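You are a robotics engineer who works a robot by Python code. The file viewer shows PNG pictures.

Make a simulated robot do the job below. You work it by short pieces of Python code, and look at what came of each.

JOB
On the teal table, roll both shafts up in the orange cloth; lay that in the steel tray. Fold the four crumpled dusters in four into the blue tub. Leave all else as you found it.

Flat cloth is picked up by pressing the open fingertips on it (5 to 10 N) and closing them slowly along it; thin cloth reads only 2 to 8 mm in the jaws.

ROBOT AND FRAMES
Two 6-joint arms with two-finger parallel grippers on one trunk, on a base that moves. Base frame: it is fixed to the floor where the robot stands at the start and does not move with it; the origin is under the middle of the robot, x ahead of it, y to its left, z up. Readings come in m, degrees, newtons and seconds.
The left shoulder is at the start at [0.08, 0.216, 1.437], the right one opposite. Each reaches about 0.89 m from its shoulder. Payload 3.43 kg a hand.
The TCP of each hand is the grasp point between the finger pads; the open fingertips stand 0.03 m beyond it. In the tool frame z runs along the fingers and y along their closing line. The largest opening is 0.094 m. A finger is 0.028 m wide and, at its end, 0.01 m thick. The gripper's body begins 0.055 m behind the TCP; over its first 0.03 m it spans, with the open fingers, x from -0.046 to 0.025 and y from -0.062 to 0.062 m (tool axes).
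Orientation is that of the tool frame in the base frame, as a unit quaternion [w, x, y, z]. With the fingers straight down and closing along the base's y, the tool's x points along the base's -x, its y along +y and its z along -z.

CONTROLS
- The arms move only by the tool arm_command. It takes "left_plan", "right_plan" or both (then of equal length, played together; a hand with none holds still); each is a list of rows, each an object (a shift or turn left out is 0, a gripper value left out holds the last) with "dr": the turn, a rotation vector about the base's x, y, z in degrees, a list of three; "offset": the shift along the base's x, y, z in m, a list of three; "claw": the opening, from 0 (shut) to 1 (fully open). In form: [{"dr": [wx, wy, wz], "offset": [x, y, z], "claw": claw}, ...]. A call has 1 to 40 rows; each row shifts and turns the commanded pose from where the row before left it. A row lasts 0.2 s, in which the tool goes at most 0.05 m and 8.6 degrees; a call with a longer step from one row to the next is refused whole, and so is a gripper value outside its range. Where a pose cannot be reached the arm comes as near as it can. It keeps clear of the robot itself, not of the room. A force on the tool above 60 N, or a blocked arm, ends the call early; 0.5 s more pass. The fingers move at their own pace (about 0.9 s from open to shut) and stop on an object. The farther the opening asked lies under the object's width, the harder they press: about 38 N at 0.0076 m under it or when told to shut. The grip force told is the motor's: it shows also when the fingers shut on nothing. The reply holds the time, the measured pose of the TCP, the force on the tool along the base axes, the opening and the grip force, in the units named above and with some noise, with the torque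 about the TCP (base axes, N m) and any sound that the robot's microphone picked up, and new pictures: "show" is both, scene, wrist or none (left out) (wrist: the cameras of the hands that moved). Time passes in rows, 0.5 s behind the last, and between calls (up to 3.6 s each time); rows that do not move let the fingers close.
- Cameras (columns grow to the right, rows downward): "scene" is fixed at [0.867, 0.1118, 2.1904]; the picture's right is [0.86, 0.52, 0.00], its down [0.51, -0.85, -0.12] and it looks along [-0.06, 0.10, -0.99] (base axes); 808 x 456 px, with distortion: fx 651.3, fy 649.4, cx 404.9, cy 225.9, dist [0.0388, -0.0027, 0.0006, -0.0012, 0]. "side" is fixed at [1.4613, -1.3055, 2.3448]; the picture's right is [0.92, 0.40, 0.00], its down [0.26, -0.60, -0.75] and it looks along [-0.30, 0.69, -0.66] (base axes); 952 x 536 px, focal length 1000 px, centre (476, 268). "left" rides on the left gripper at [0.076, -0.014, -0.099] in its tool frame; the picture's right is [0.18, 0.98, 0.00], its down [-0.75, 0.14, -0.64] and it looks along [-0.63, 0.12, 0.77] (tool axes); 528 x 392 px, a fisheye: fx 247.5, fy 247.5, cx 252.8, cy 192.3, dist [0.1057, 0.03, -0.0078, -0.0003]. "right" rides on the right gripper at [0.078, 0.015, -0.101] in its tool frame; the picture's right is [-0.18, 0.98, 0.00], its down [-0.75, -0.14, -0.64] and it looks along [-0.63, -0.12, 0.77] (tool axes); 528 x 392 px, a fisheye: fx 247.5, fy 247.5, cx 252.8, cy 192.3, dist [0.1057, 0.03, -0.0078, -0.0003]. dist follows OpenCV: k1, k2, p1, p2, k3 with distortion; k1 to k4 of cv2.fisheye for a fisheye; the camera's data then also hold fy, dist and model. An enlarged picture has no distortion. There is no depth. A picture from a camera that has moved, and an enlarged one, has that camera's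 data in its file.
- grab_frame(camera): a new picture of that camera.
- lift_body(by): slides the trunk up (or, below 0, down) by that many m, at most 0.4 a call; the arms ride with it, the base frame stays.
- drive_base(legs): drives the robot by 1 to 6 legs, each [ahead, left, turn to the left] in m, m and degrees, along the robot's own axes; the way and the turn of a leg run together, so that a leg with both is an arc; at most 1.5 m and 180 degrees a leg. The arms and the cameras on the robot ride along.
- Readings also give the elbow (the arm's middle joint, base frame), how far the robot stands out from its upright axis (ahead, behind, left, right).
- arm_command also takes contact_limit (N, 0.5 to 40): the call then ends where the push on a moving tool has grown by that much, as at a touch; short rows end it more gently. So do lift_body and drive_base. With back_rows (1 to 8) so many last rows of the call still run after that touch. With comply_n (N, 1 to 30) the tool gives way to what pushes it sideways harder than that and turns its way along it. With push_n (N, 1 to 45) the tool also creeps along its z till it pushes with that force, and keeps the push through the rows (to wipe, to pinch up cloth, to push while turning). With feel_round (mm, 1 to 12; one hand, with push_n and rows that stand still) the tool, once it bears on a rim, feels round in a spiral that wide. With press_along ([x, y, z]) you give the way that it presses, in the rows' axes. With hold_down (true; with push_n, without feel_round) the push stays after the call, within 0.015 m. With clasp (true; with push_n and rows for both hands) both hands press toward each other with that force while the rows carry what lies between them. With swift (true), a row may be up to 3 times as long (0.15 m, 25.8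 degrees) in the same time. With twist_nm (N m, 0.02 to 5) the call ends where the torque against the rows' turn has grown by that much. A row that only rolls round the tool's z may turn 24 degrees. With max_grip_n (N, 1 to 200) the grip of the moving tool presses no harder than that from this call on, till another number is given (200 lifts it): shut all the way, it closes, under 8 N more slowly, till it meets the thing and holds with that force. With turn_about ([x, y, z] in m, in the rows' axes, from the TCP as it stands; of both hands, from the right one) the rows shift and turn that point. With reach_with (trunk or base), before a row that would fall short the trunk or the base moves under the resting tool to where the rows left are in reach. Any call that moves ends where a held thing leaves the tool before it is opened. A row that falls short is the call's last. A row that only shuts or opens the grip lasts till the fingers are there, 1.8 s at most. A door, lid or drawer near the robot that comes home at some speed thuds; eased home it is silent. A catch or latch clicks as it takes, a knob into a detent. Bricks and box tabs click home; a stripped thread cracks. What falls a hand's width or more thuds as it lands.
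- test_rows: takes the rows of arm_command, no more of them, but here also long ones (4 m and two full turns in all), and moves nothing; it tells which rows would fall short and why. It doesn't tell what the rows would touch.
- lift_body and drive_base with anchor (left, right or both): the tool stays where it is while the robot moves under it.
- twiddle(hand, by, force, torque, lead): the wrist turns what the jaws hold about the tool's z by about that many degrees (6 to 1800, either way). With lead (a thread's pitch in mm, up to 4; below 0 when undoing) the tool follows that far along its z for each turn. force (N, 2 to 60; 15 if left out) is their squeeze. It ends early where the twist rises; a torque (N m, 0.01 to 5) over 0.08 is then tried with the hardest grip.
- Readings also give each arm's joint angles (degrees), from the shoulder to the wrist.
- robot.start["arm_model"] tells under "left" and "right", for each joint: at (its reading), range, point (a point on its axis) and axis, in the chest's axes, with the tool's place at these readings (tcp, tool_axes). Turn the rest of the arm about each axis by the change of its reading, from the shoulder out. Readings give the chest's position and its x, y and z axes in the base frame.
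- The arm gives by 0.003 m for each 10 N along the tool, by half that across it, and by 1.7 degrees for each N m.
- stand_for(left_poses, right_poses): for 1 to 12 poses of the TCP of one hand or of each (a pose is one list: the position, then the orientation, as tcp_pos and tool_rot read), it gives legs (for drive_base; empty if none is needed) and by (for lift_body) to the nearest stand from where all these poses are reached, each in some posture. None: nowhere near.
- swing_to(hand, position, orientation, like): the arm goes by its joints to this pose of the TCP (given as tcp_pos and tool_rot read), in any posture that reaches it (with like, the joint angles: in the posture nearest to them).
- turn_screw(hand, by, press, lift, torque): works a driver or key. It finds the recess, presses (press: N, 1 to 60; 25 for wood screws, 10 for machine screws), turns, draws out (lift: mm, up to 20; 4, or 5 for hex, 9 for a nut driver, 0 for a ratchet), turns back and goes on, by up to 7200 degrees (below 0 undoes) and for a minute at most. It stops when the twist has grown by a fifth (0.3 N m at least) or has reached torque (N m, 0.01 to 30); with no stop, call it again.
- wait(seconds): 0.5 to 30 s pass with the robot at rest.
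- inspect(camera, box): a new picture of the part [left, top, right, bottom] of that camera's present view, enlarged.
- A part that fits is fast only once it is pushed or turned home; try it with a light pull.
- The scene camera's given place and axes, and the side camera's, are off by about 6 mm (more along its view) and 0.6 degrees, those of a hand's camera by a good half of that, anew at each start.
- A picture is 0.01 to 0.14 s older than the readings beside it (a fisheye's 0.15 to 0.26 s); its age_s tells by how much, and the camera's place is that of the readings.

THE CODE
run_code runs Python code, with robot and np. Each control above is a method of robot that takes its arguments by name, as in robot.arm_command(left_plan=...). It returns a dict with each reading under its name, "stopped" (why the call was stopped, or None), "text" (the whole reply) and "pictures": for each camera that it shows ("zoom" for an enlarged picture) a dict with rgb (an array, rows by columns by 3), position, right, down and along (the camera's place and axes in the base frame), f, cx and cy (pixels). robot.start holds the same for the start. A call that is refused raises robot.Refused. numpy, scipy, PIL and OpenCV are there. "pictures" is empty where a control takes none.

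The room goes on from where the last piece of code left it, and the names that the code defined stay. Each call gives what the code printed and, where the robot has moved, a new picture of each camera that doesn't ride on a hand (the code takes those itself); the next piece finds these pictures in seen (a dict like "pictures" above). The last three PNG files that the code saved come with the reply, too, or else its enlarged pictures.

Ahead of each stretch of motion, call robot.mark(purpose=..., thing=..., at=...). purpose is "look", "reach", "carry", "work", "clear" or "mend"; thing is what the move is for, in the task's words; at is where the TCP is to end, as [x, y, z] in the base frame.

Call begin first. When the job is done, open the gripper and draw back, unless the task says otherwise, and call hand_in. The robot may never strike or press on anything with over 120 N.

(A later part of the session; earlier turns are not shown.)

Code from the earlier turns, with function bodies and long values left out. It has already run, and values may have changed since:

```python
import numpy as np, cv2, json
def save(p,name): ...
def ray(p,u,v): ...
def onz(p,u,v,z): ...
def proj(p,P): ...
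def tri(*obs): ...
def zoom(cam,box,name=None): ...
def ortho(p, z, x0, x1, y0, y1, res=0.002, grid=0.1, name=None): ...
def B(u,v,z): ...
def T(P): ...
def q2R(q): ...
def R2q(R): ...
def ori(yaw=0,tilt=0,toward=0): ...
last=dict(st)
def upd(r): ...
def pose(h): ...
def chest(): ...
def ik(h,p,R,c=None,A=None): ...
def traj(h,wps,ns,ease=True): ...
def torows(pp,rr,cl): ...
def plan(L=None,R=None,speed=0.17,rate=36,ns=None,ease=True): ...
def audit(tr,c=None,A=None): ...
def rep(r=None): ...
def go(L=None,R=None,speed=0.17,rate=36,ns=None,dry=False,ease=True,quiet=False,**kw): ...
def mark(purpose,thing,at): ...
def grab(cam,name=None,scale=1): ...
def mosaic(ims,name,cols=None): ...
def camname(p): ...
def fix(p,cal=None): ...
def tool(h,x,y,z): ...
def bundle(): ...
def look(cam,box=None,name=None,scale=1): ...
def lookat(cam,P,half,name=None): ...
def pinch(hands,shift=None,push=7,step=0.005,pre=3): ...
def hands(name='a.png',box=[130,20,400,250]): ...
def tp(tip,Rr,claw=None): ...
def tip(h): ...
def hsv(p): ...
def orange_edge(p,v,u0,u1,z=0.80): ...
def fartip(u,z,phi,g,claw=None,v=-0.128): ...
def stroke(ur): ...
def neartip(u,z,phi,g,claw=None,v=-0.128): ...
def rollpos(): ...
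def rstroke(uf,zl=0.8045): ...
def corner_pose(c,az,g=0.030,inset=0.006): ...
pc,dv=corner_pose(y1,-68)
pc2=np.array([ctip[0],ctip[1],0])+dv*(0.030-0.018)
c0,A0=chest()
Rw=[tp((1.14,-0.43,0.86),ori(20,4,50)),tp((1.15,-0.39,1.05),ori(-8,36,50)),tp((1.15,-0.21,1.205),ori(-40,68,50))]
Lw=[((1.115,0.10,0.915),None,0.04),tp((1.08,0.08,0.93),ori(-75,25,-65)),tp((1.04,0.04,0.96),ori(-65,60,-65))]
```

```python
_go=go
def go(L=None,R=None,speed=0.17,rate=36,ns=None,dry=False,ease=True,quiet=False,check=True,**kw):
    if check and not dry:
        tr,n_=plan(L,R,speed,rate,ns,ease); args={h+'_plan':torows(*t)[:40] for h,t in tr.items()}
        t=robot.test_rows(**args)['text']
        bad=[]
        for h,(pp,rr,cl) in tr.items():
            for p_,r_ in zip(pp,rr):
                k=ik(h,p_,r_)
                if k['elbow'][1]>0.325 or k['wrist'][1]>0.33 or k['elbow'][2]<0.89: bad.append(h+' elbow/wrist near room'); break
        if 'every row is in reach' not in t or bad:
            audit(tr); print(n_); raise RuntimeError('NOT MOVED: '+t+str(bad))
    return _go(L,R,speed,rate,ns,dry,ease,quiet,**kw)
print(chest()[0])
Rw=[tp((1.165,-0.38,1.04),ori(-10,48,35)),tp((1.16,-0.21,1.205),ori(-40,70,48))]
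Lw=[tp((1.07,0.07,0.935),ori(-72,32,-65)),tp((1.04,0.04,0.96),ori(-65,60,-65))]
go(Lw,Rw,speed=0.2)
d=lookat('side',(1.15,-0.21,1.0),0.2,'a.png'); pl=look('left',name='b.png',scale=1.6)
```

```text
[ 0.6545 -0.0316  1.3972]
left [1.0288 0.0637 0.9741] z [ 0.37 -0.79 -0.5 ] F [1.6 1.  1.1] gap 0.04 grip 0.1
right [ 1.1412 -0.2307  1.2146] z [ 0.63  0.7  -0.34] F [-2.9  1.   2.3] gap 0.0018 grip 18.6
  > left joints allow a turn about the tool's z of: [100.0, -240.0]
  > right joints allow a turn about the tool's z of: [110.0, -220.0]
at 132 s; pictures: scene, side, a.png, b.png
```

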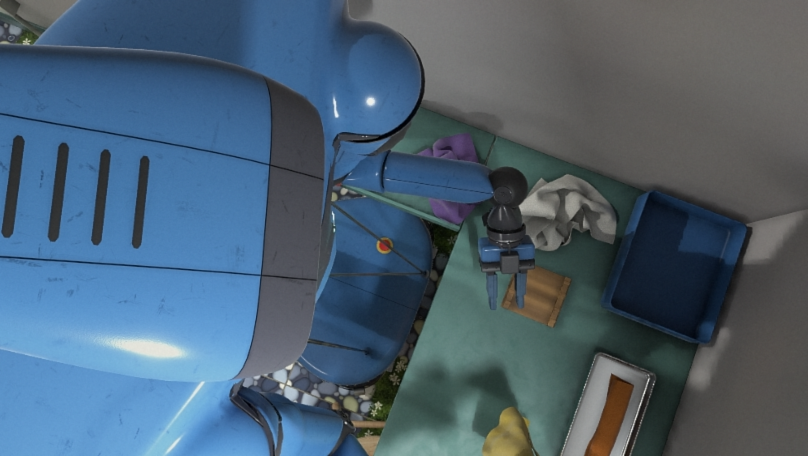

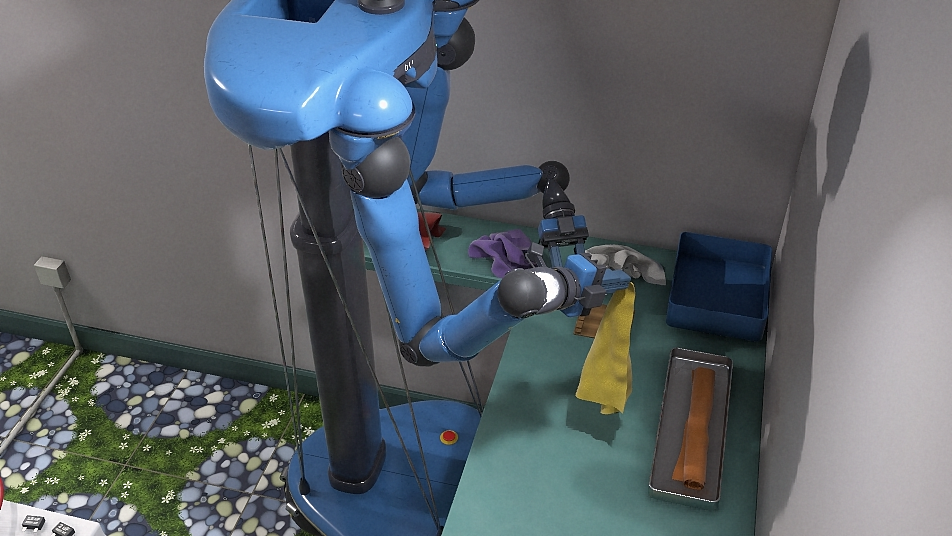

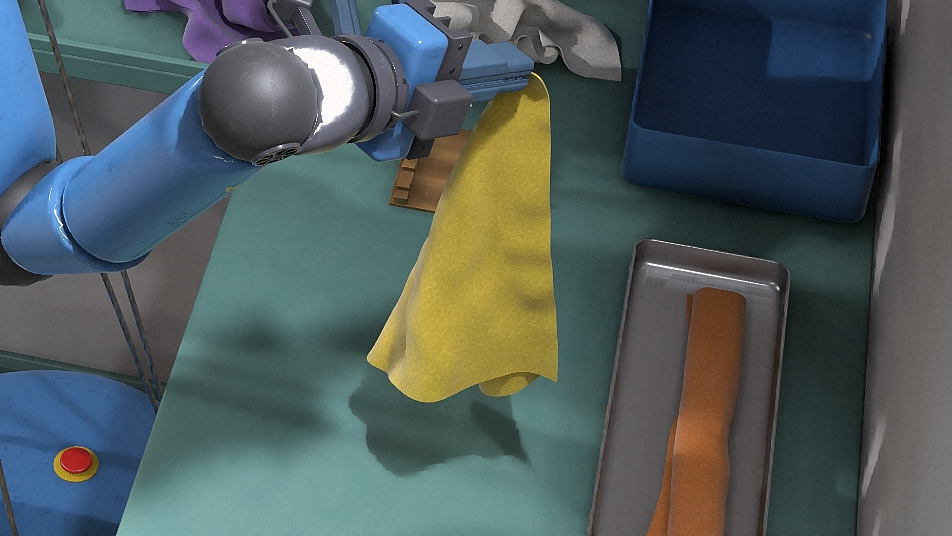

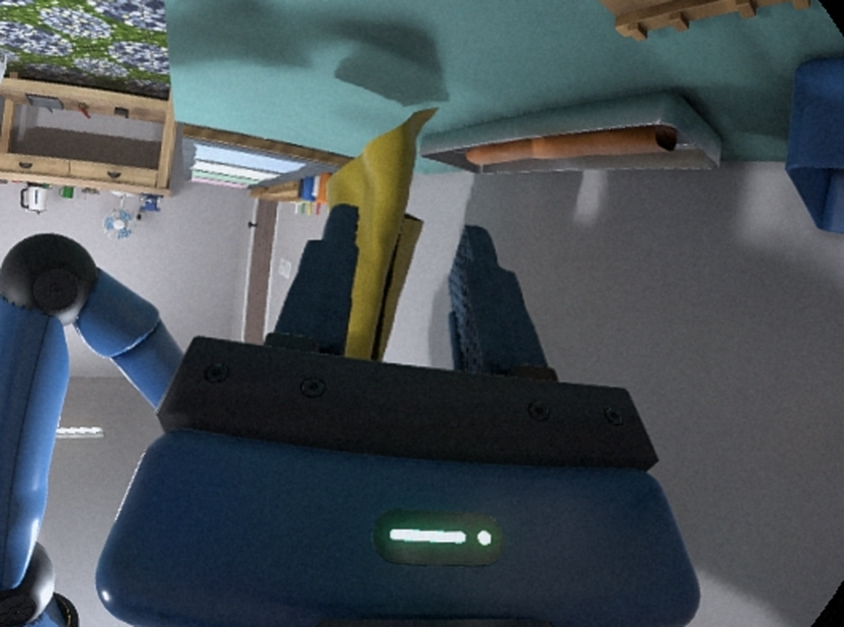

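```python
d=lookat('side',(1.14,-0.21,0.93),0.09,'a.png'); s=look('scene',[450,386,574,456],'b.png'); pl=look('left',[180,50,330,200],'c.png')
```

```text
at 136 s; pictures: a.png, b.png, c.png
```

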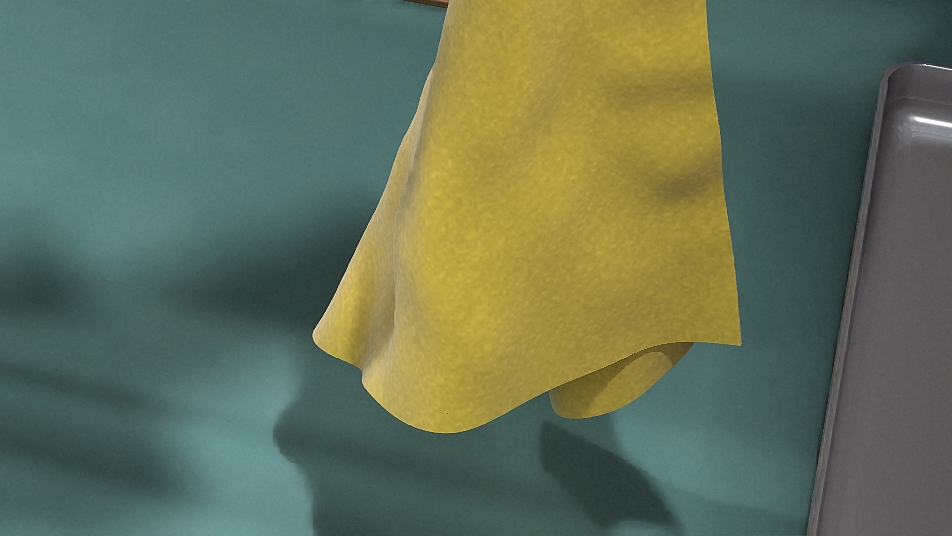

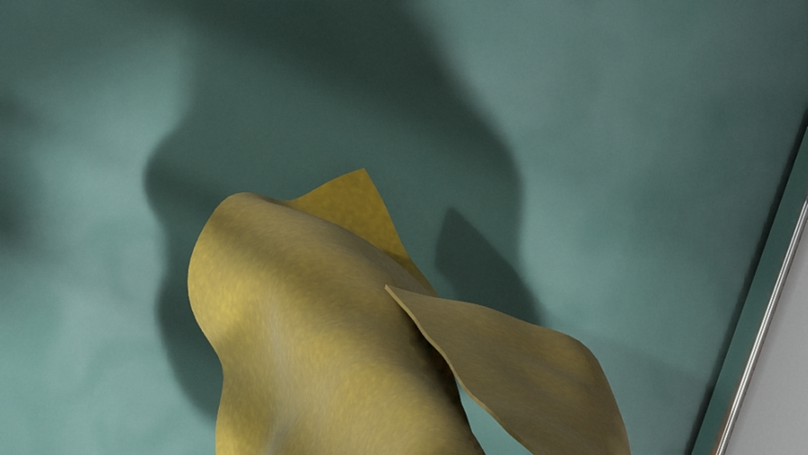

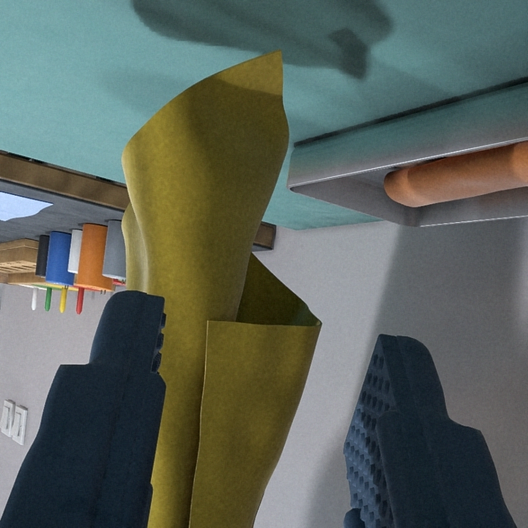

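```python
Cn,e=tri((s,386,286),(pl,207,321)); print('corner',Cn,e)
Bd,e=tri((s,585,345),(pl,320,323)); print('bend',Bd,e, proj(d,Bd))
Lo,e=tri((s,364,169),(pl,282,51)); print('lowest',Lo,e)
print('held',tip('right'),np.linalg.norm(Cn-tip('right')),np.linalg.norm(Lo-tip('right')))
ortho(s,Cn[2],1.05,1.25,-0.30,-0.10,0.0004,grid=0.025,name='a.png')
pr=look('right',name='b.png')
```

```text
corner [ 1.1296 -0.1708  0.9392] 0.0023019967682737733
bend [ 1.1905 -0.166   0.9296] 0.0025367136552513245 [[648.1864 205.9035]]
lowest [ 1.1361 -0.1533  0.8202] 0.003516295299823647
held [ 1.16   -0.2096  1.2045] 0.26983487605841877 0.38919768832686
at 137 s; pictures: a.png, b.png
```

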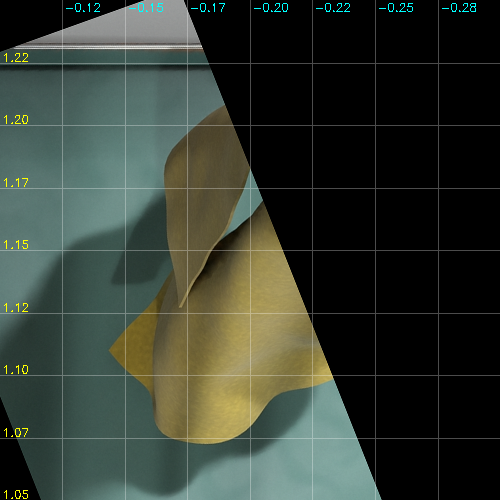

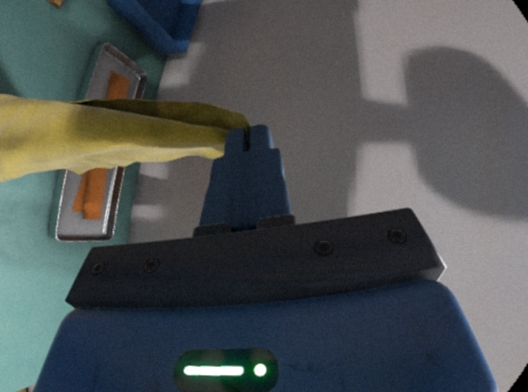

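```python
def hor(az,tilt=80,camup=False): return ori(az+(180 if camup else 0),tilt,az)
Rg=hor(-22,80); zt=Rg.as_matrix()[:,2]; yt=Rg.as_matrix()[:,1]
goal=Cn+np.array([0,0,0.008])+zt*0.024+yt*0.010
pre=goal-zt*0.06
Lw=[tp(pre+np.array([-0.035,0.07,0.005]),hor(-38,72),0.04),tp(pre,Rg)]
mark('reach','yellow duster, second corner',tp(goal,Rg)[0])
go(Lw,speed=[0.18,0.12])
pl=look('left',[150,20,370,240],'a.png'); s=look('scene',[450,386,574,456],'b.png')
```

```text
left [ 1.074  -0.1378  0.959 ] z [ 0.91 -0.37 -0.18] F [1.1 1.7 0.8] gap 0.04 grip 0.1
right [ 1.1413 -0.2311  1.2142] z [ 0.63  0.7  -0.34] F [-3.   2.7  3.2] gap 0.0018 grip 18.9
  > left joints allow a turn about the tool's z of: [250.0, -90.0]
at 139 s; pictures: scene, side, a.png, b.png
```

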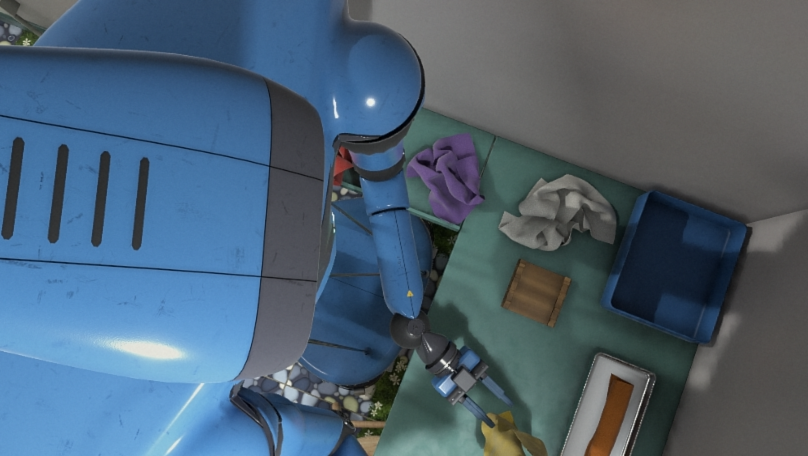

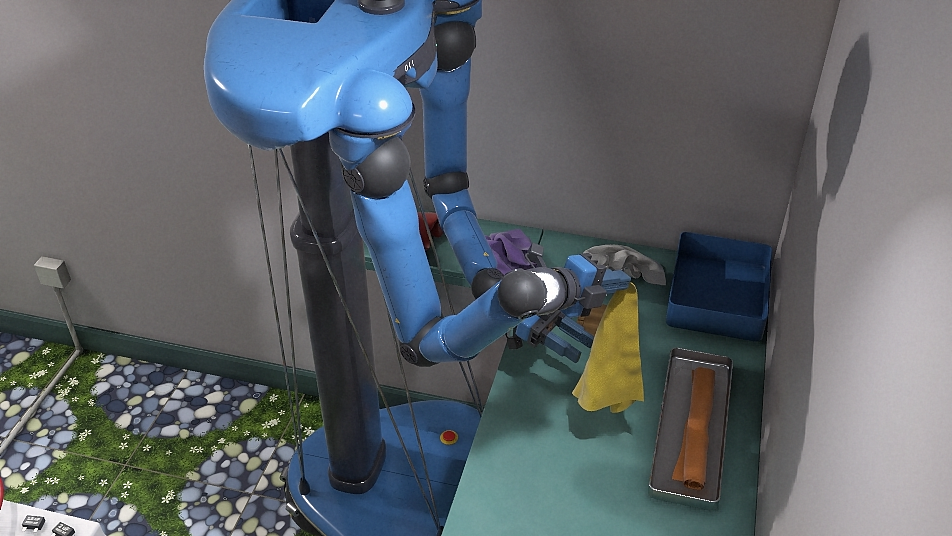

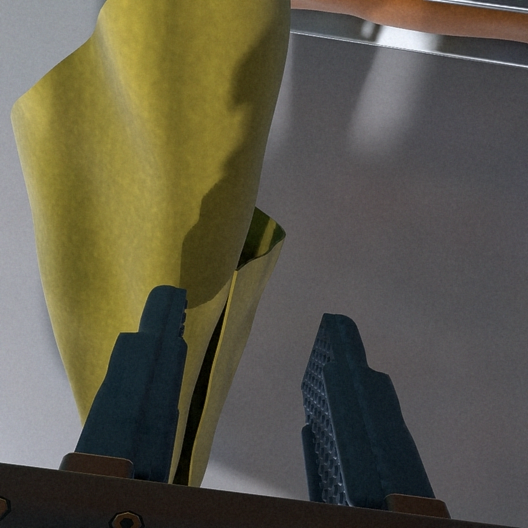

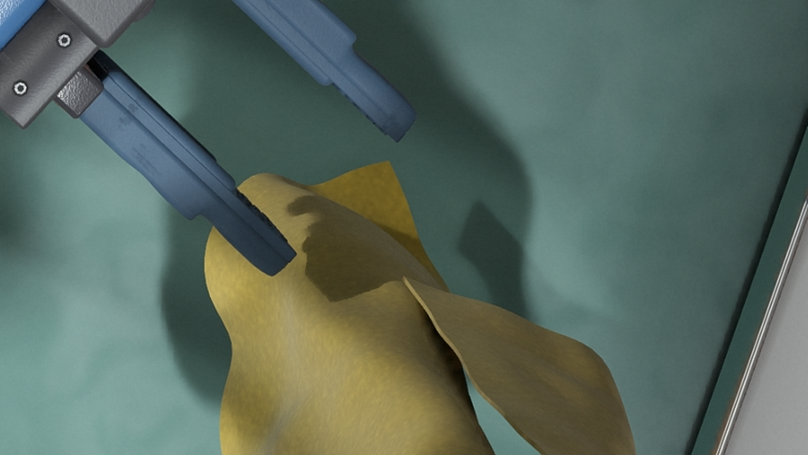

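```python
Cn2,e=tri((s,404,277),(pl,236,270)); print(Cn2,e)
goal=Cn2+np.array([0,0,0.008])+zt*0.024+yt*0.007
Lw=[tp(goal-zt*0.03-yt*0.006,Rg),tp(goal-zt*0.012-yt*0.003,Rg),tp(goal,Rg)]
go(Lw,speed=0.05)
pl=look('left',[170,60,340,230],'a.png'); s=look('scene',[450,386,574,456],'b.png')
```

```text
[ 1.1313 -0.1669  0.9404] 0.0005710223272590406
left [ 1.1288 -0.1575  0.949 ] z [ 0.91 -0.37 -0.18] F [3.2 0.3 0.4] gap 0.04 grip 0.0
right [ 1.1412 -0.2309  1.2142] z [ 0.63  0.7  -0.34] F [-3.2  3.   3.4] gap 0.0018 grip 18.7
  > left joints allow a turn about the tool's z of: [250.0, -90.0]
at 141 s; pictures: scene, side, a.png, b.png
```

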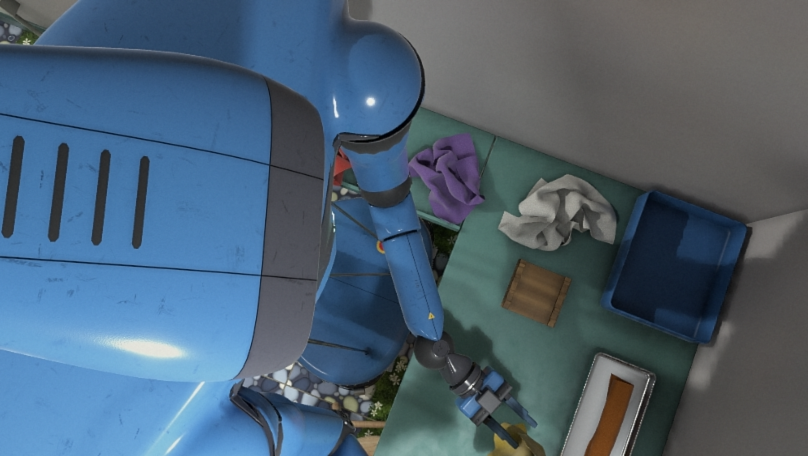

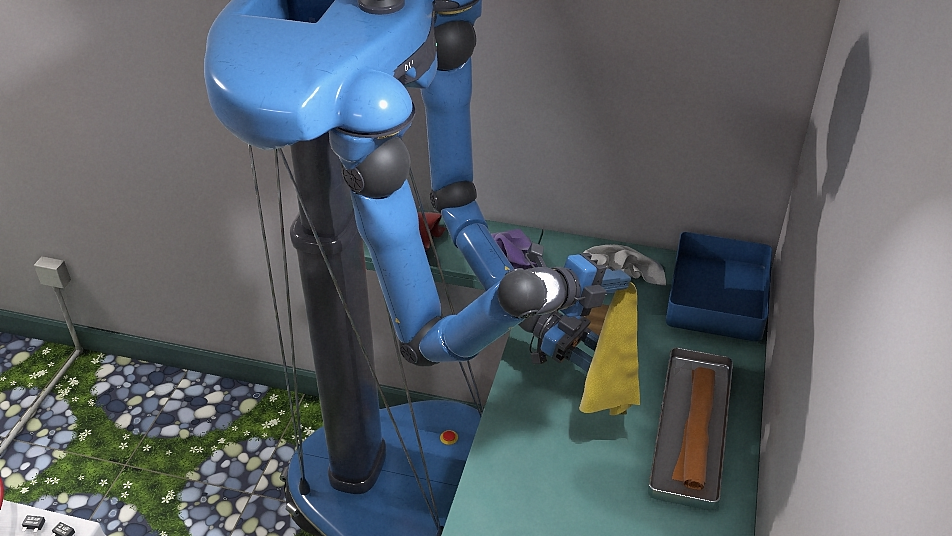

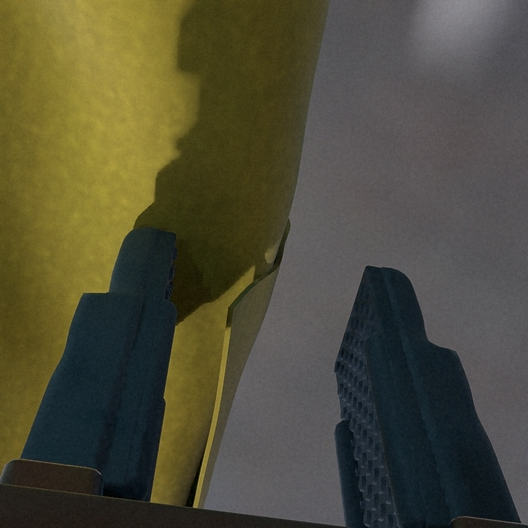

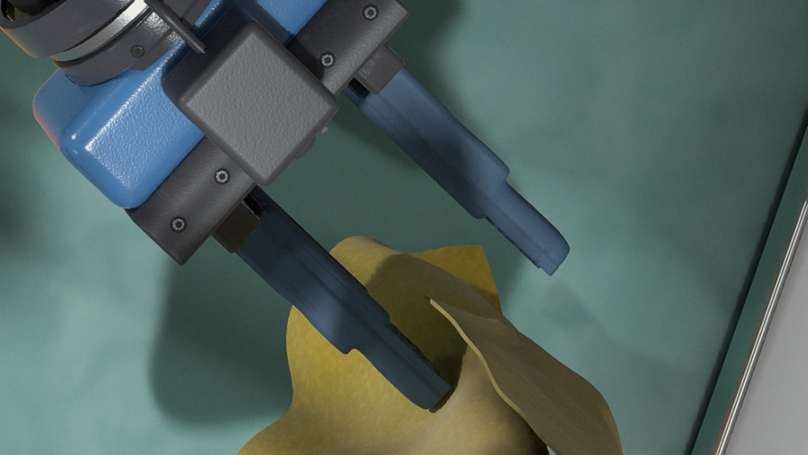

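```python
def intool(h,P):
    p,Rr=pose(h); return Rr.inv().apply(np.array(P)-p)
Cn3,e=tri((s,430,298),(pl,229,322)); print(Cn3,e,intool('left',Cn3))
```

```text
[ 1.1397 -0.1697  0.9423] 0.0002496936639754309 [ 0.004  -0.0072  0.0157]
at 141 s; pictures: none, as the robot has not moved
```

```python
t0=tip('left')
go(L=[tp(t0+zt*0.009+yt*0.002,Rg),tp(t0+zt*0.010+yt*0.002,Rg,0.0),(None,)],ns=[2,2,3])
pl=look('left',[170,60,340,230],'a.png'); s=look('scene',[450,386,574,456],'b.png')
```

```text
left [ 1.1376 -0.16    0.9471] z [ 0.91 -0.37 -0.17] F [ 2.8  0.8 -0.2] gap 0.0022 grip 38.2
right [ 1.1412 -0.2308  1.2143] z [ 0.63  0.7  -0.34] F [-3.3  3.   3.3] gap 0.0018 grip 18.9
  > left joints allow a turn about the tool's z of: [250.0, -90.0]
at 145 s; pictures: scene, side, a.png, b.png
```

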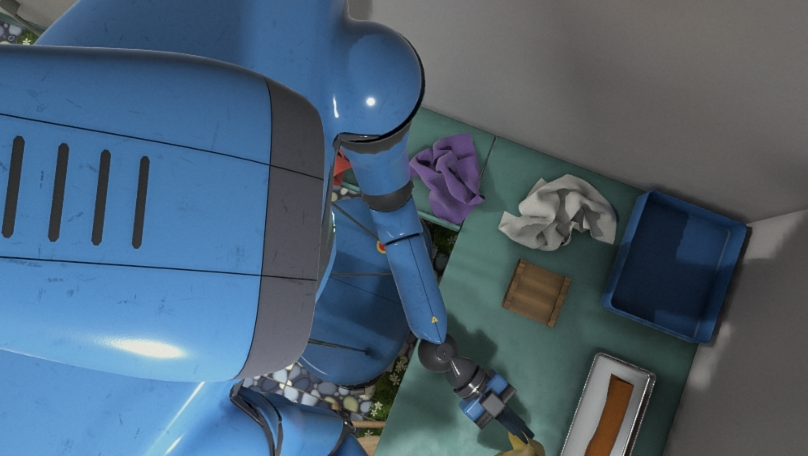

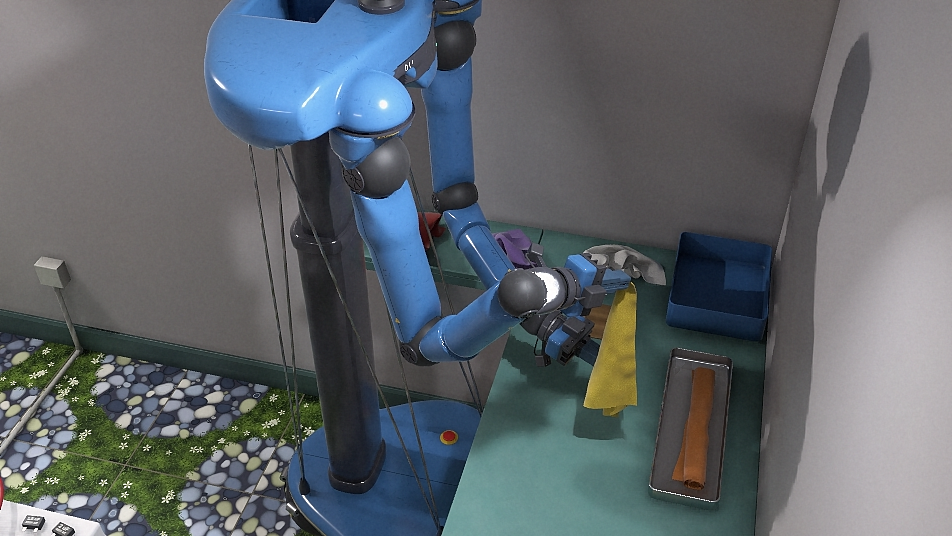

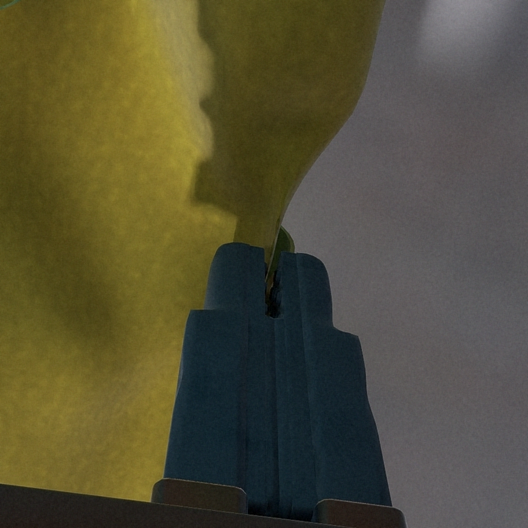

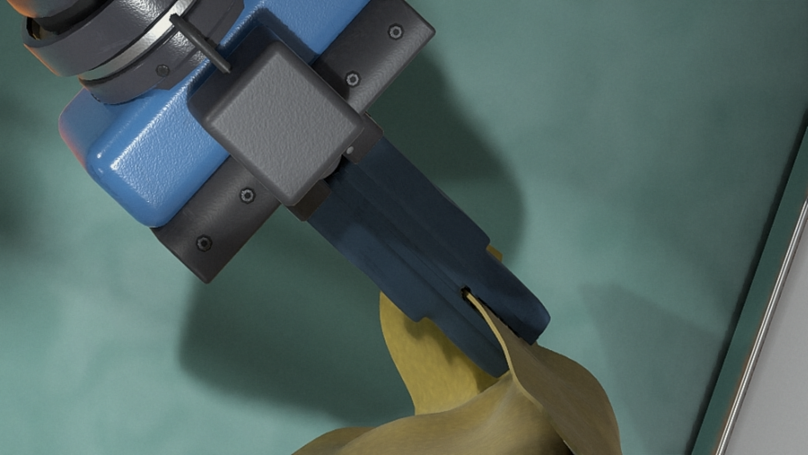

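```python
t0=tip('left')
mark('work','yellow duster',(1.10,0.0,1.15))
go(L=[tp(t0+np.array([-0.025,0.055,0.02]),hor(-30,78))],speed=0.1)
pl=look('left',[150,20,370,240],'a.png'); s=look('scene',[440,366,600,456],'b.png')
```

```text
left [ 1.1149 -0.1009  0.9693] z [ 0.85 -0.49 -0.21] F [ 2.8 -0.8  1.3] gap 0.0022 grip 38.2
right [ 1.1409 -0.2304  1.2145] z [ 0.63  0.7  -0.34] F [-2.8  2.8  3.5] gap 0.0018 grip 19.2
  > left joints allow a turn about the tool's z of: [210.0, -130.0]
at 147 s; pictures: scene, side, a.png, b.png
```

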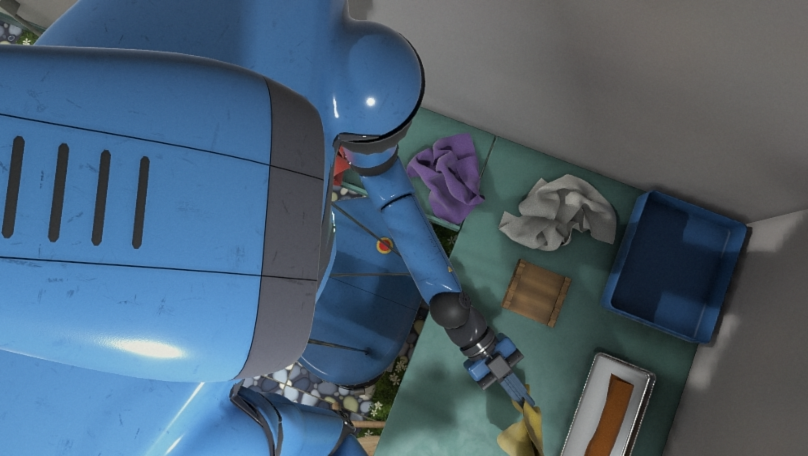

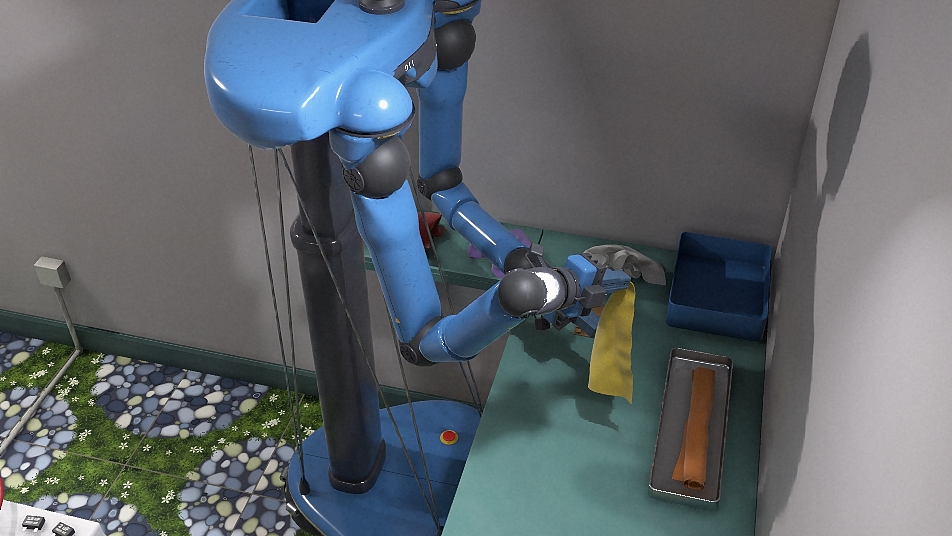

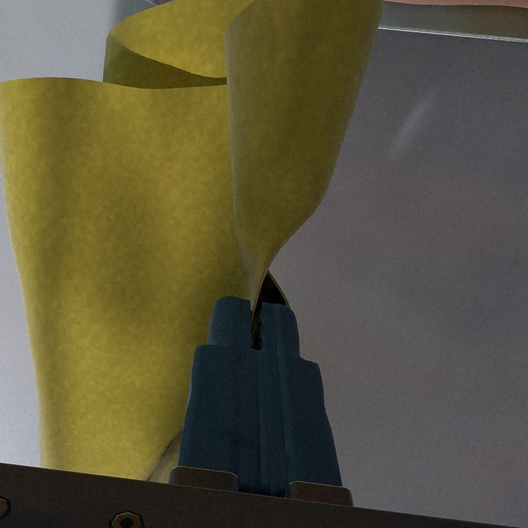

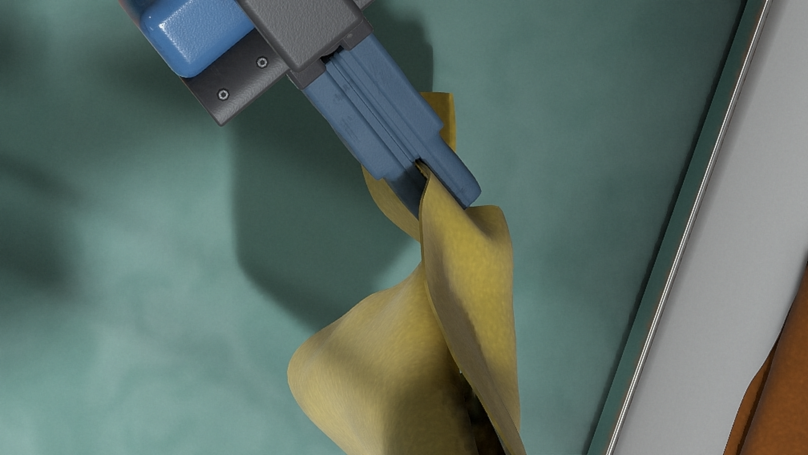

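```python
t1=t0+yt*0.036+zt*0.006
mark('mend','yellow duster, second corner',tp(t1,Rg)[0])
go(L=[tp(t1,Rg),tp(t1+yt*0.005,Rg,0.014),(None,)],ns=[4,2,3])
pl=look('left',[150,20,370,240],'a.png'); s=look('scene',[440,366,600,456],'b.png')
```

```text
left [ 1.1588 -0.1248  0.9454] z [ 0.91 -0.37 -0.17] F [ 2.2 -1.2  1.2] gap 0.0141 grip 0.0
right [ 1.1412 -0.2309  1.2143] z [ 0.63  0.7  -0.34] F [-2.9  3.1  3.9] gap 0.0018 grip 18.8
  > left joints allow a turn about the tool's z of: [240.0, -100.0]
at 149 s; pictures: scene, side, a.png, b.png
```

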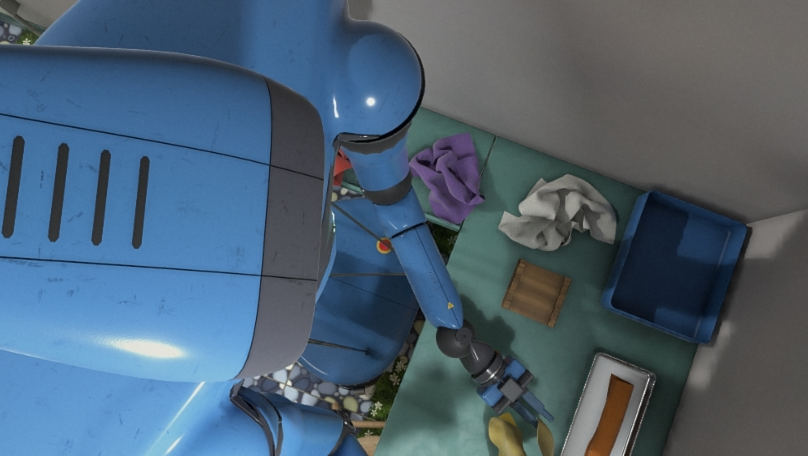

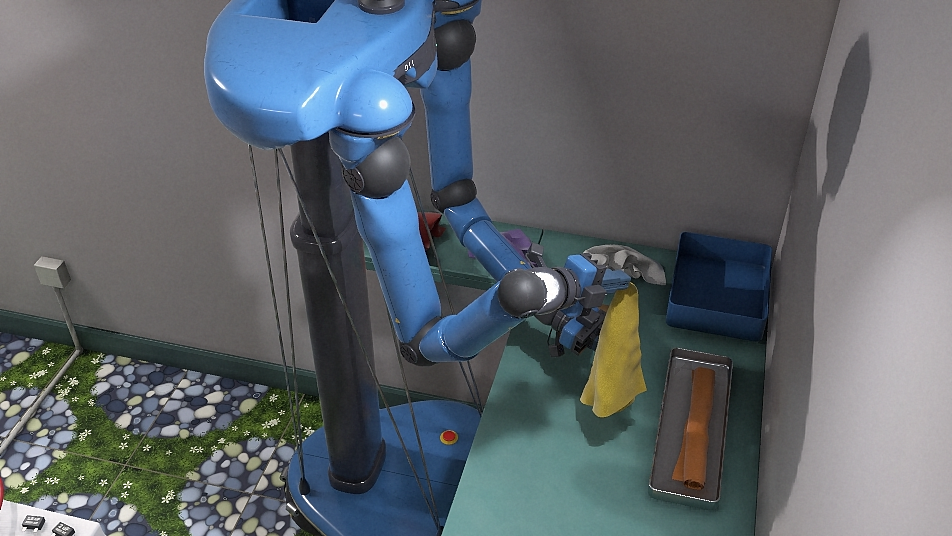

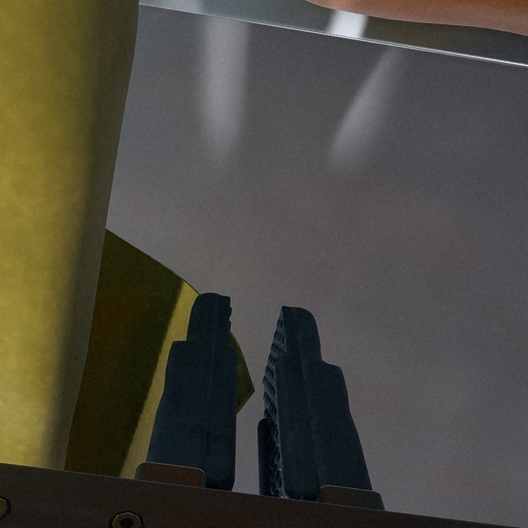

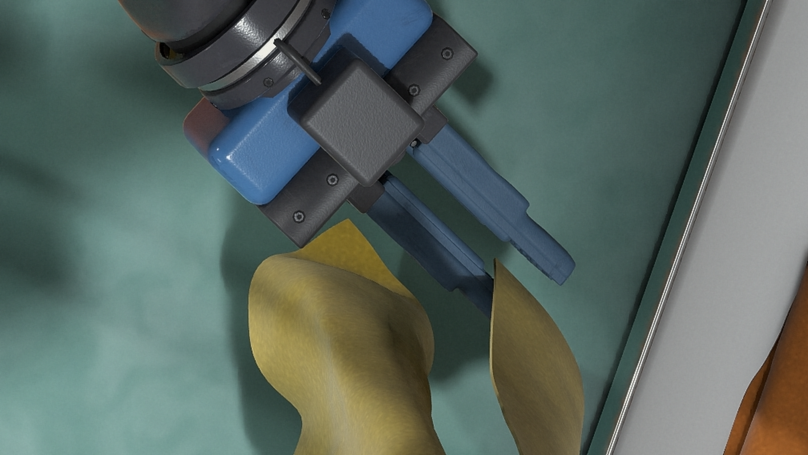

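```python
pl=look('left',[200,100,310,210],'a.png'); s=look('scene',[500,395,580,440],'b.png')
Cn3,e=tri((s0:=fix(zoom('scene',[440,366,600,456])),496,258),(look('left',[150,20,370,240]),255,392)); print(Cn3,e,intool('left',Cn3))
```

```text
[ 1.1681 -0.1274  0.9466] 0.001927344587181534 [-0.0028  0.0011  0.0092]
at 153 s; pictures: a.png, b.png
```

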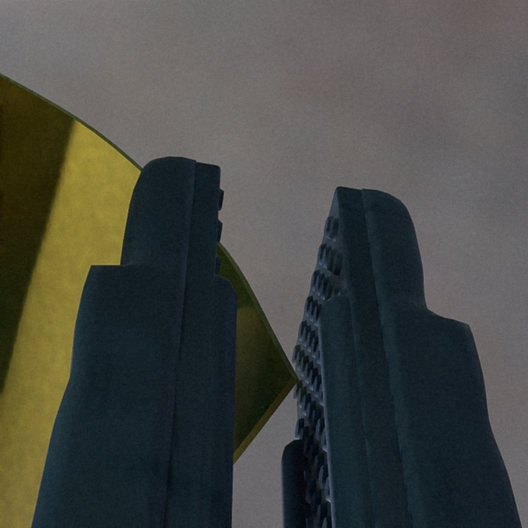

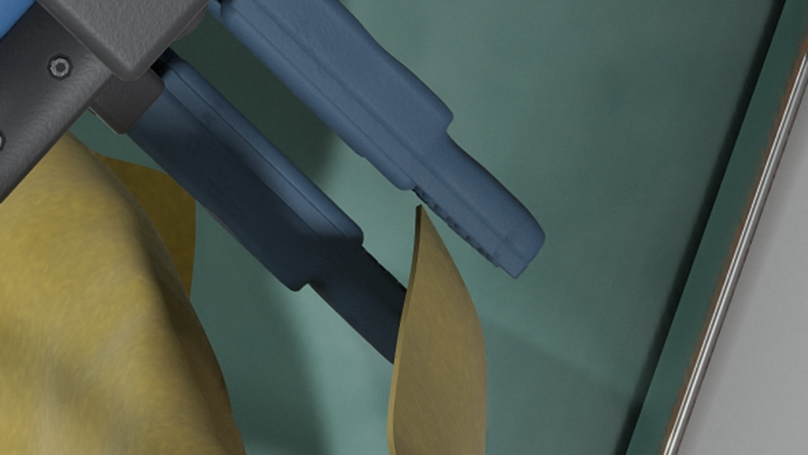

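```python
r=upd(robot.arm_command(left_plan=[{'claw':0}])); print(last['left_finger_gap'],last['left_finger_force'])
Lw=[tp((1.165,-0.065,1.05),ori(-50,64,-15)),tp((1.19,-0.022,1.12),ori(-90,48,0))]
Rw=[tp((1.165,-0.245,1.20),ori(22,64,35)),tp((1.19,-0.288,1.12),ori(90,48,0))]
mark('work','yellow duster',Lw[-1][0])
go(Lw,Rw,speed=0.15,rate=40)
d=lookat('side',(1.19,-0.16,0.98),0.2,'a.png'); pl,pr=hands('b.png',[60,0,460,260])
```

```text
0.0018 38.1
left [ 1.1675 -0.0236  1.1399] z [ 0.74  0.   -0.67] F [ 1.7 -4.9 -0.8] gap 0.0018 grip 38.4
right [ 1.1681 -0.287   1.1404] z [ 0.75  0.01 -0.67] F [-2.1  6.1  5.1] gap 0.0018 grip 19.0
  > left joints allow a turn about the tool's z of: [100.0, -240.0]
  > right joints allow a turn about the tool's z of: [260.0, -70.0]
b.png tile 528 528
at 160 s; pictures: scene, side, a.png, b.png
```

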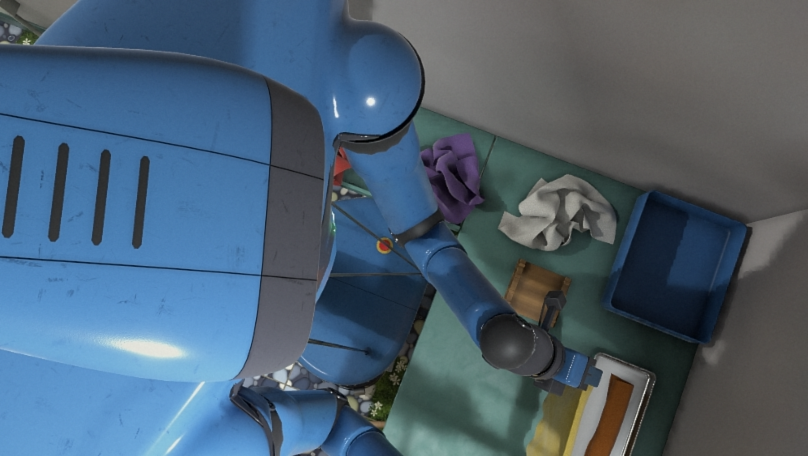

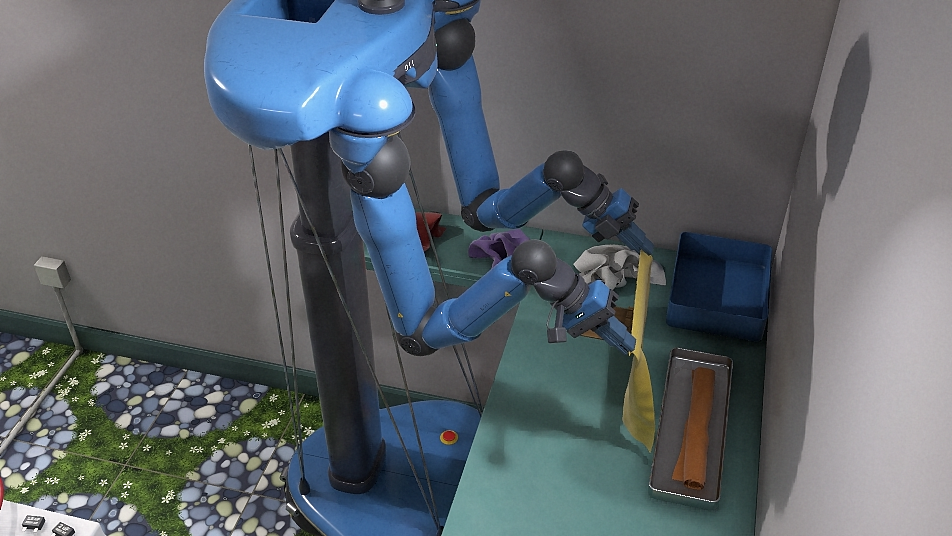

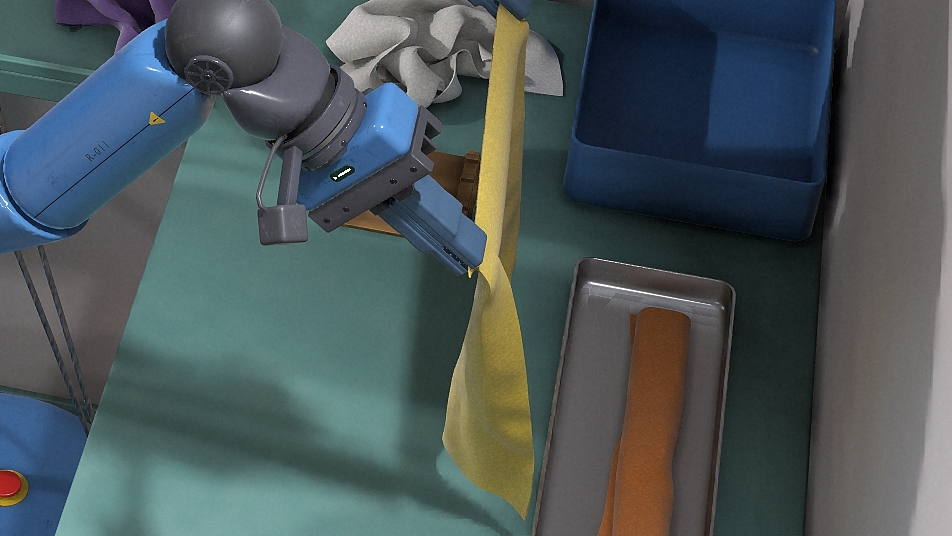

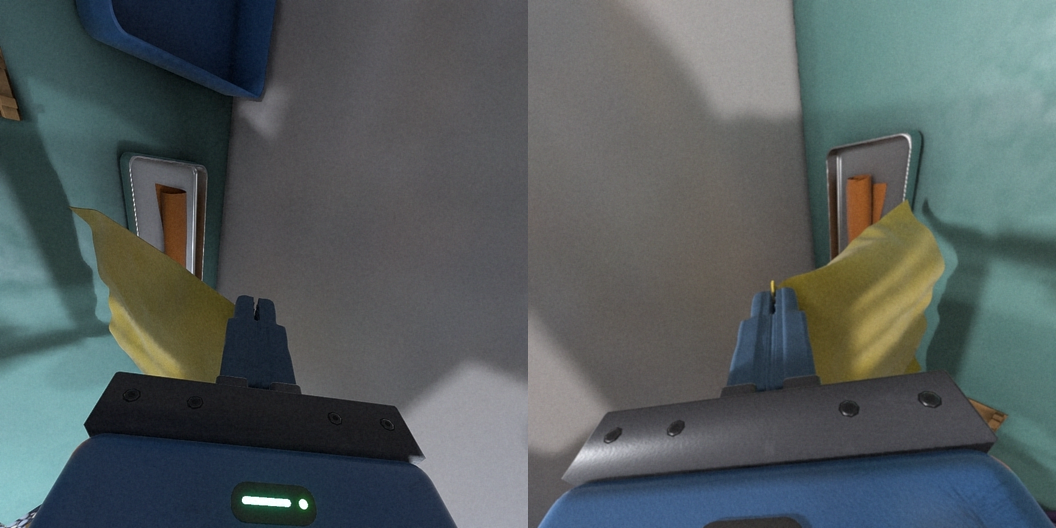

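```python
br,e=tri((d,525,520),(pr,378,199)); print(br,e,np.linalg.norm(br-tip('right')))
print(onz(pl,72,208,br[2]),tip('left'),tip('right'))
pl2=look('left',[160,110,330,240]); pr2=look('right',[200,110,370,240]); mosaic([pl2,pr2],'a.png')
s=look('scene',[480,330,704,456],'b.png')
```

```text
[ 1.2508 -0.2841  0.8548] 0.004739697317077235 0.27236764284205034
[ 1.1805 -0.0237  0.8548] [ 1.1898 -0.0236  1.1199] [ 1.1905 -0.2867  1.1204]
a.png tile 528 528
at 163 s; pictures: a.png, b.png
```

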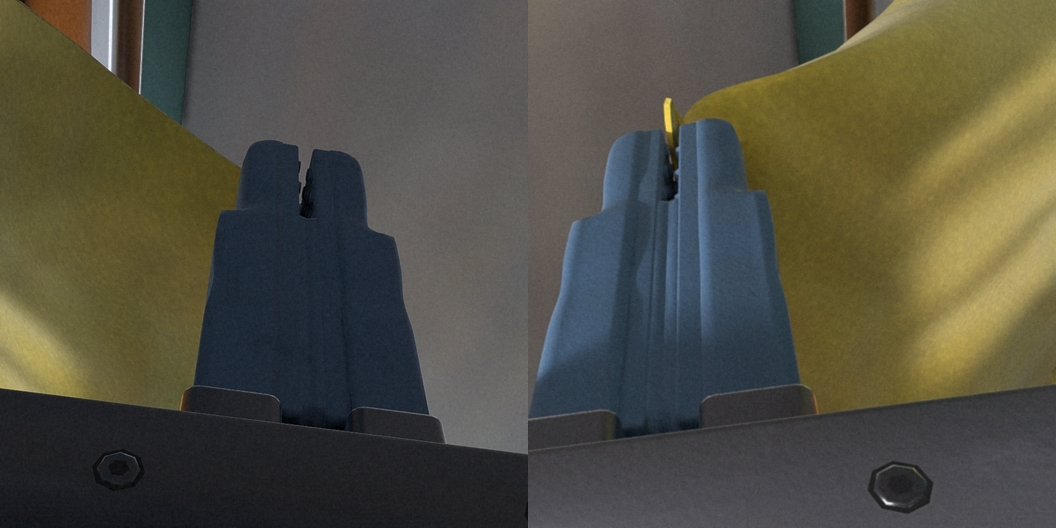

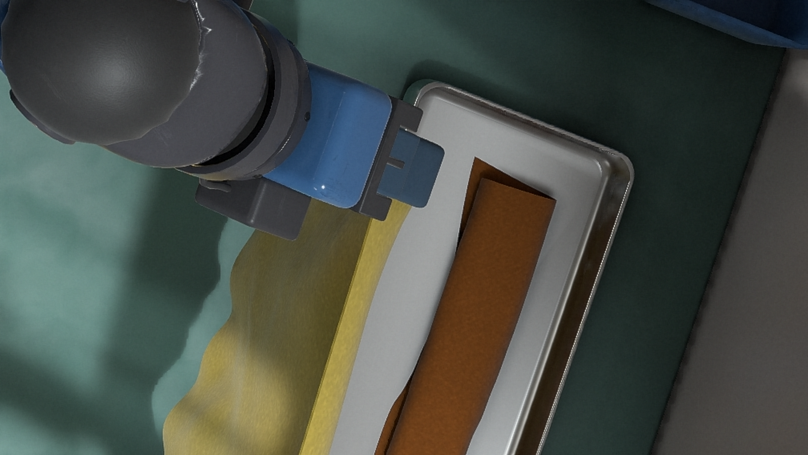

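```python
def both(path,vL,vR):
    return [tp((u,vL,z),ori(-90,t,0)) for u,z,t in path],[tp((u,vR,z),ori(90,t,0)) for u,z,t in path]
vL,vR=-0.027,-0.285
Lw,Rw=both([(1.19,1.085,46),(1.15,1.04,42),(1.09,0.98,34),(1.03,0.925,24)],vL,vR)
mark('work','yellow duster',Lw[-1][0])
go(Lw,Rw,speed=0.13)
d=lookat('side',(1.12,-0.16,0.85),0.16,'a.png'); pl,pr=hands('b.png',[60,0,460,260])
```

```text
left [ 1.0176 -0.0255  0.9525] z [ 0.41  0.   -0.91] F [ 0.9 -5.   0.4] gap 0.0018 grip 37.9
right [ 1.0168 -0.2859  0.9523] z [ 0.41 -0.   -0.91] F [-0.8  3.7  2.3] gap 0.0018 grip 19.7
  > left joints allow a turn about the tool's z of: [120.0, -220.0]
  > right joints allow a turn about the tool's z of: [270.0, -70.0]
b.png tile 528 528
at 166 s; pictures: scene, side, a.png, b.png
```

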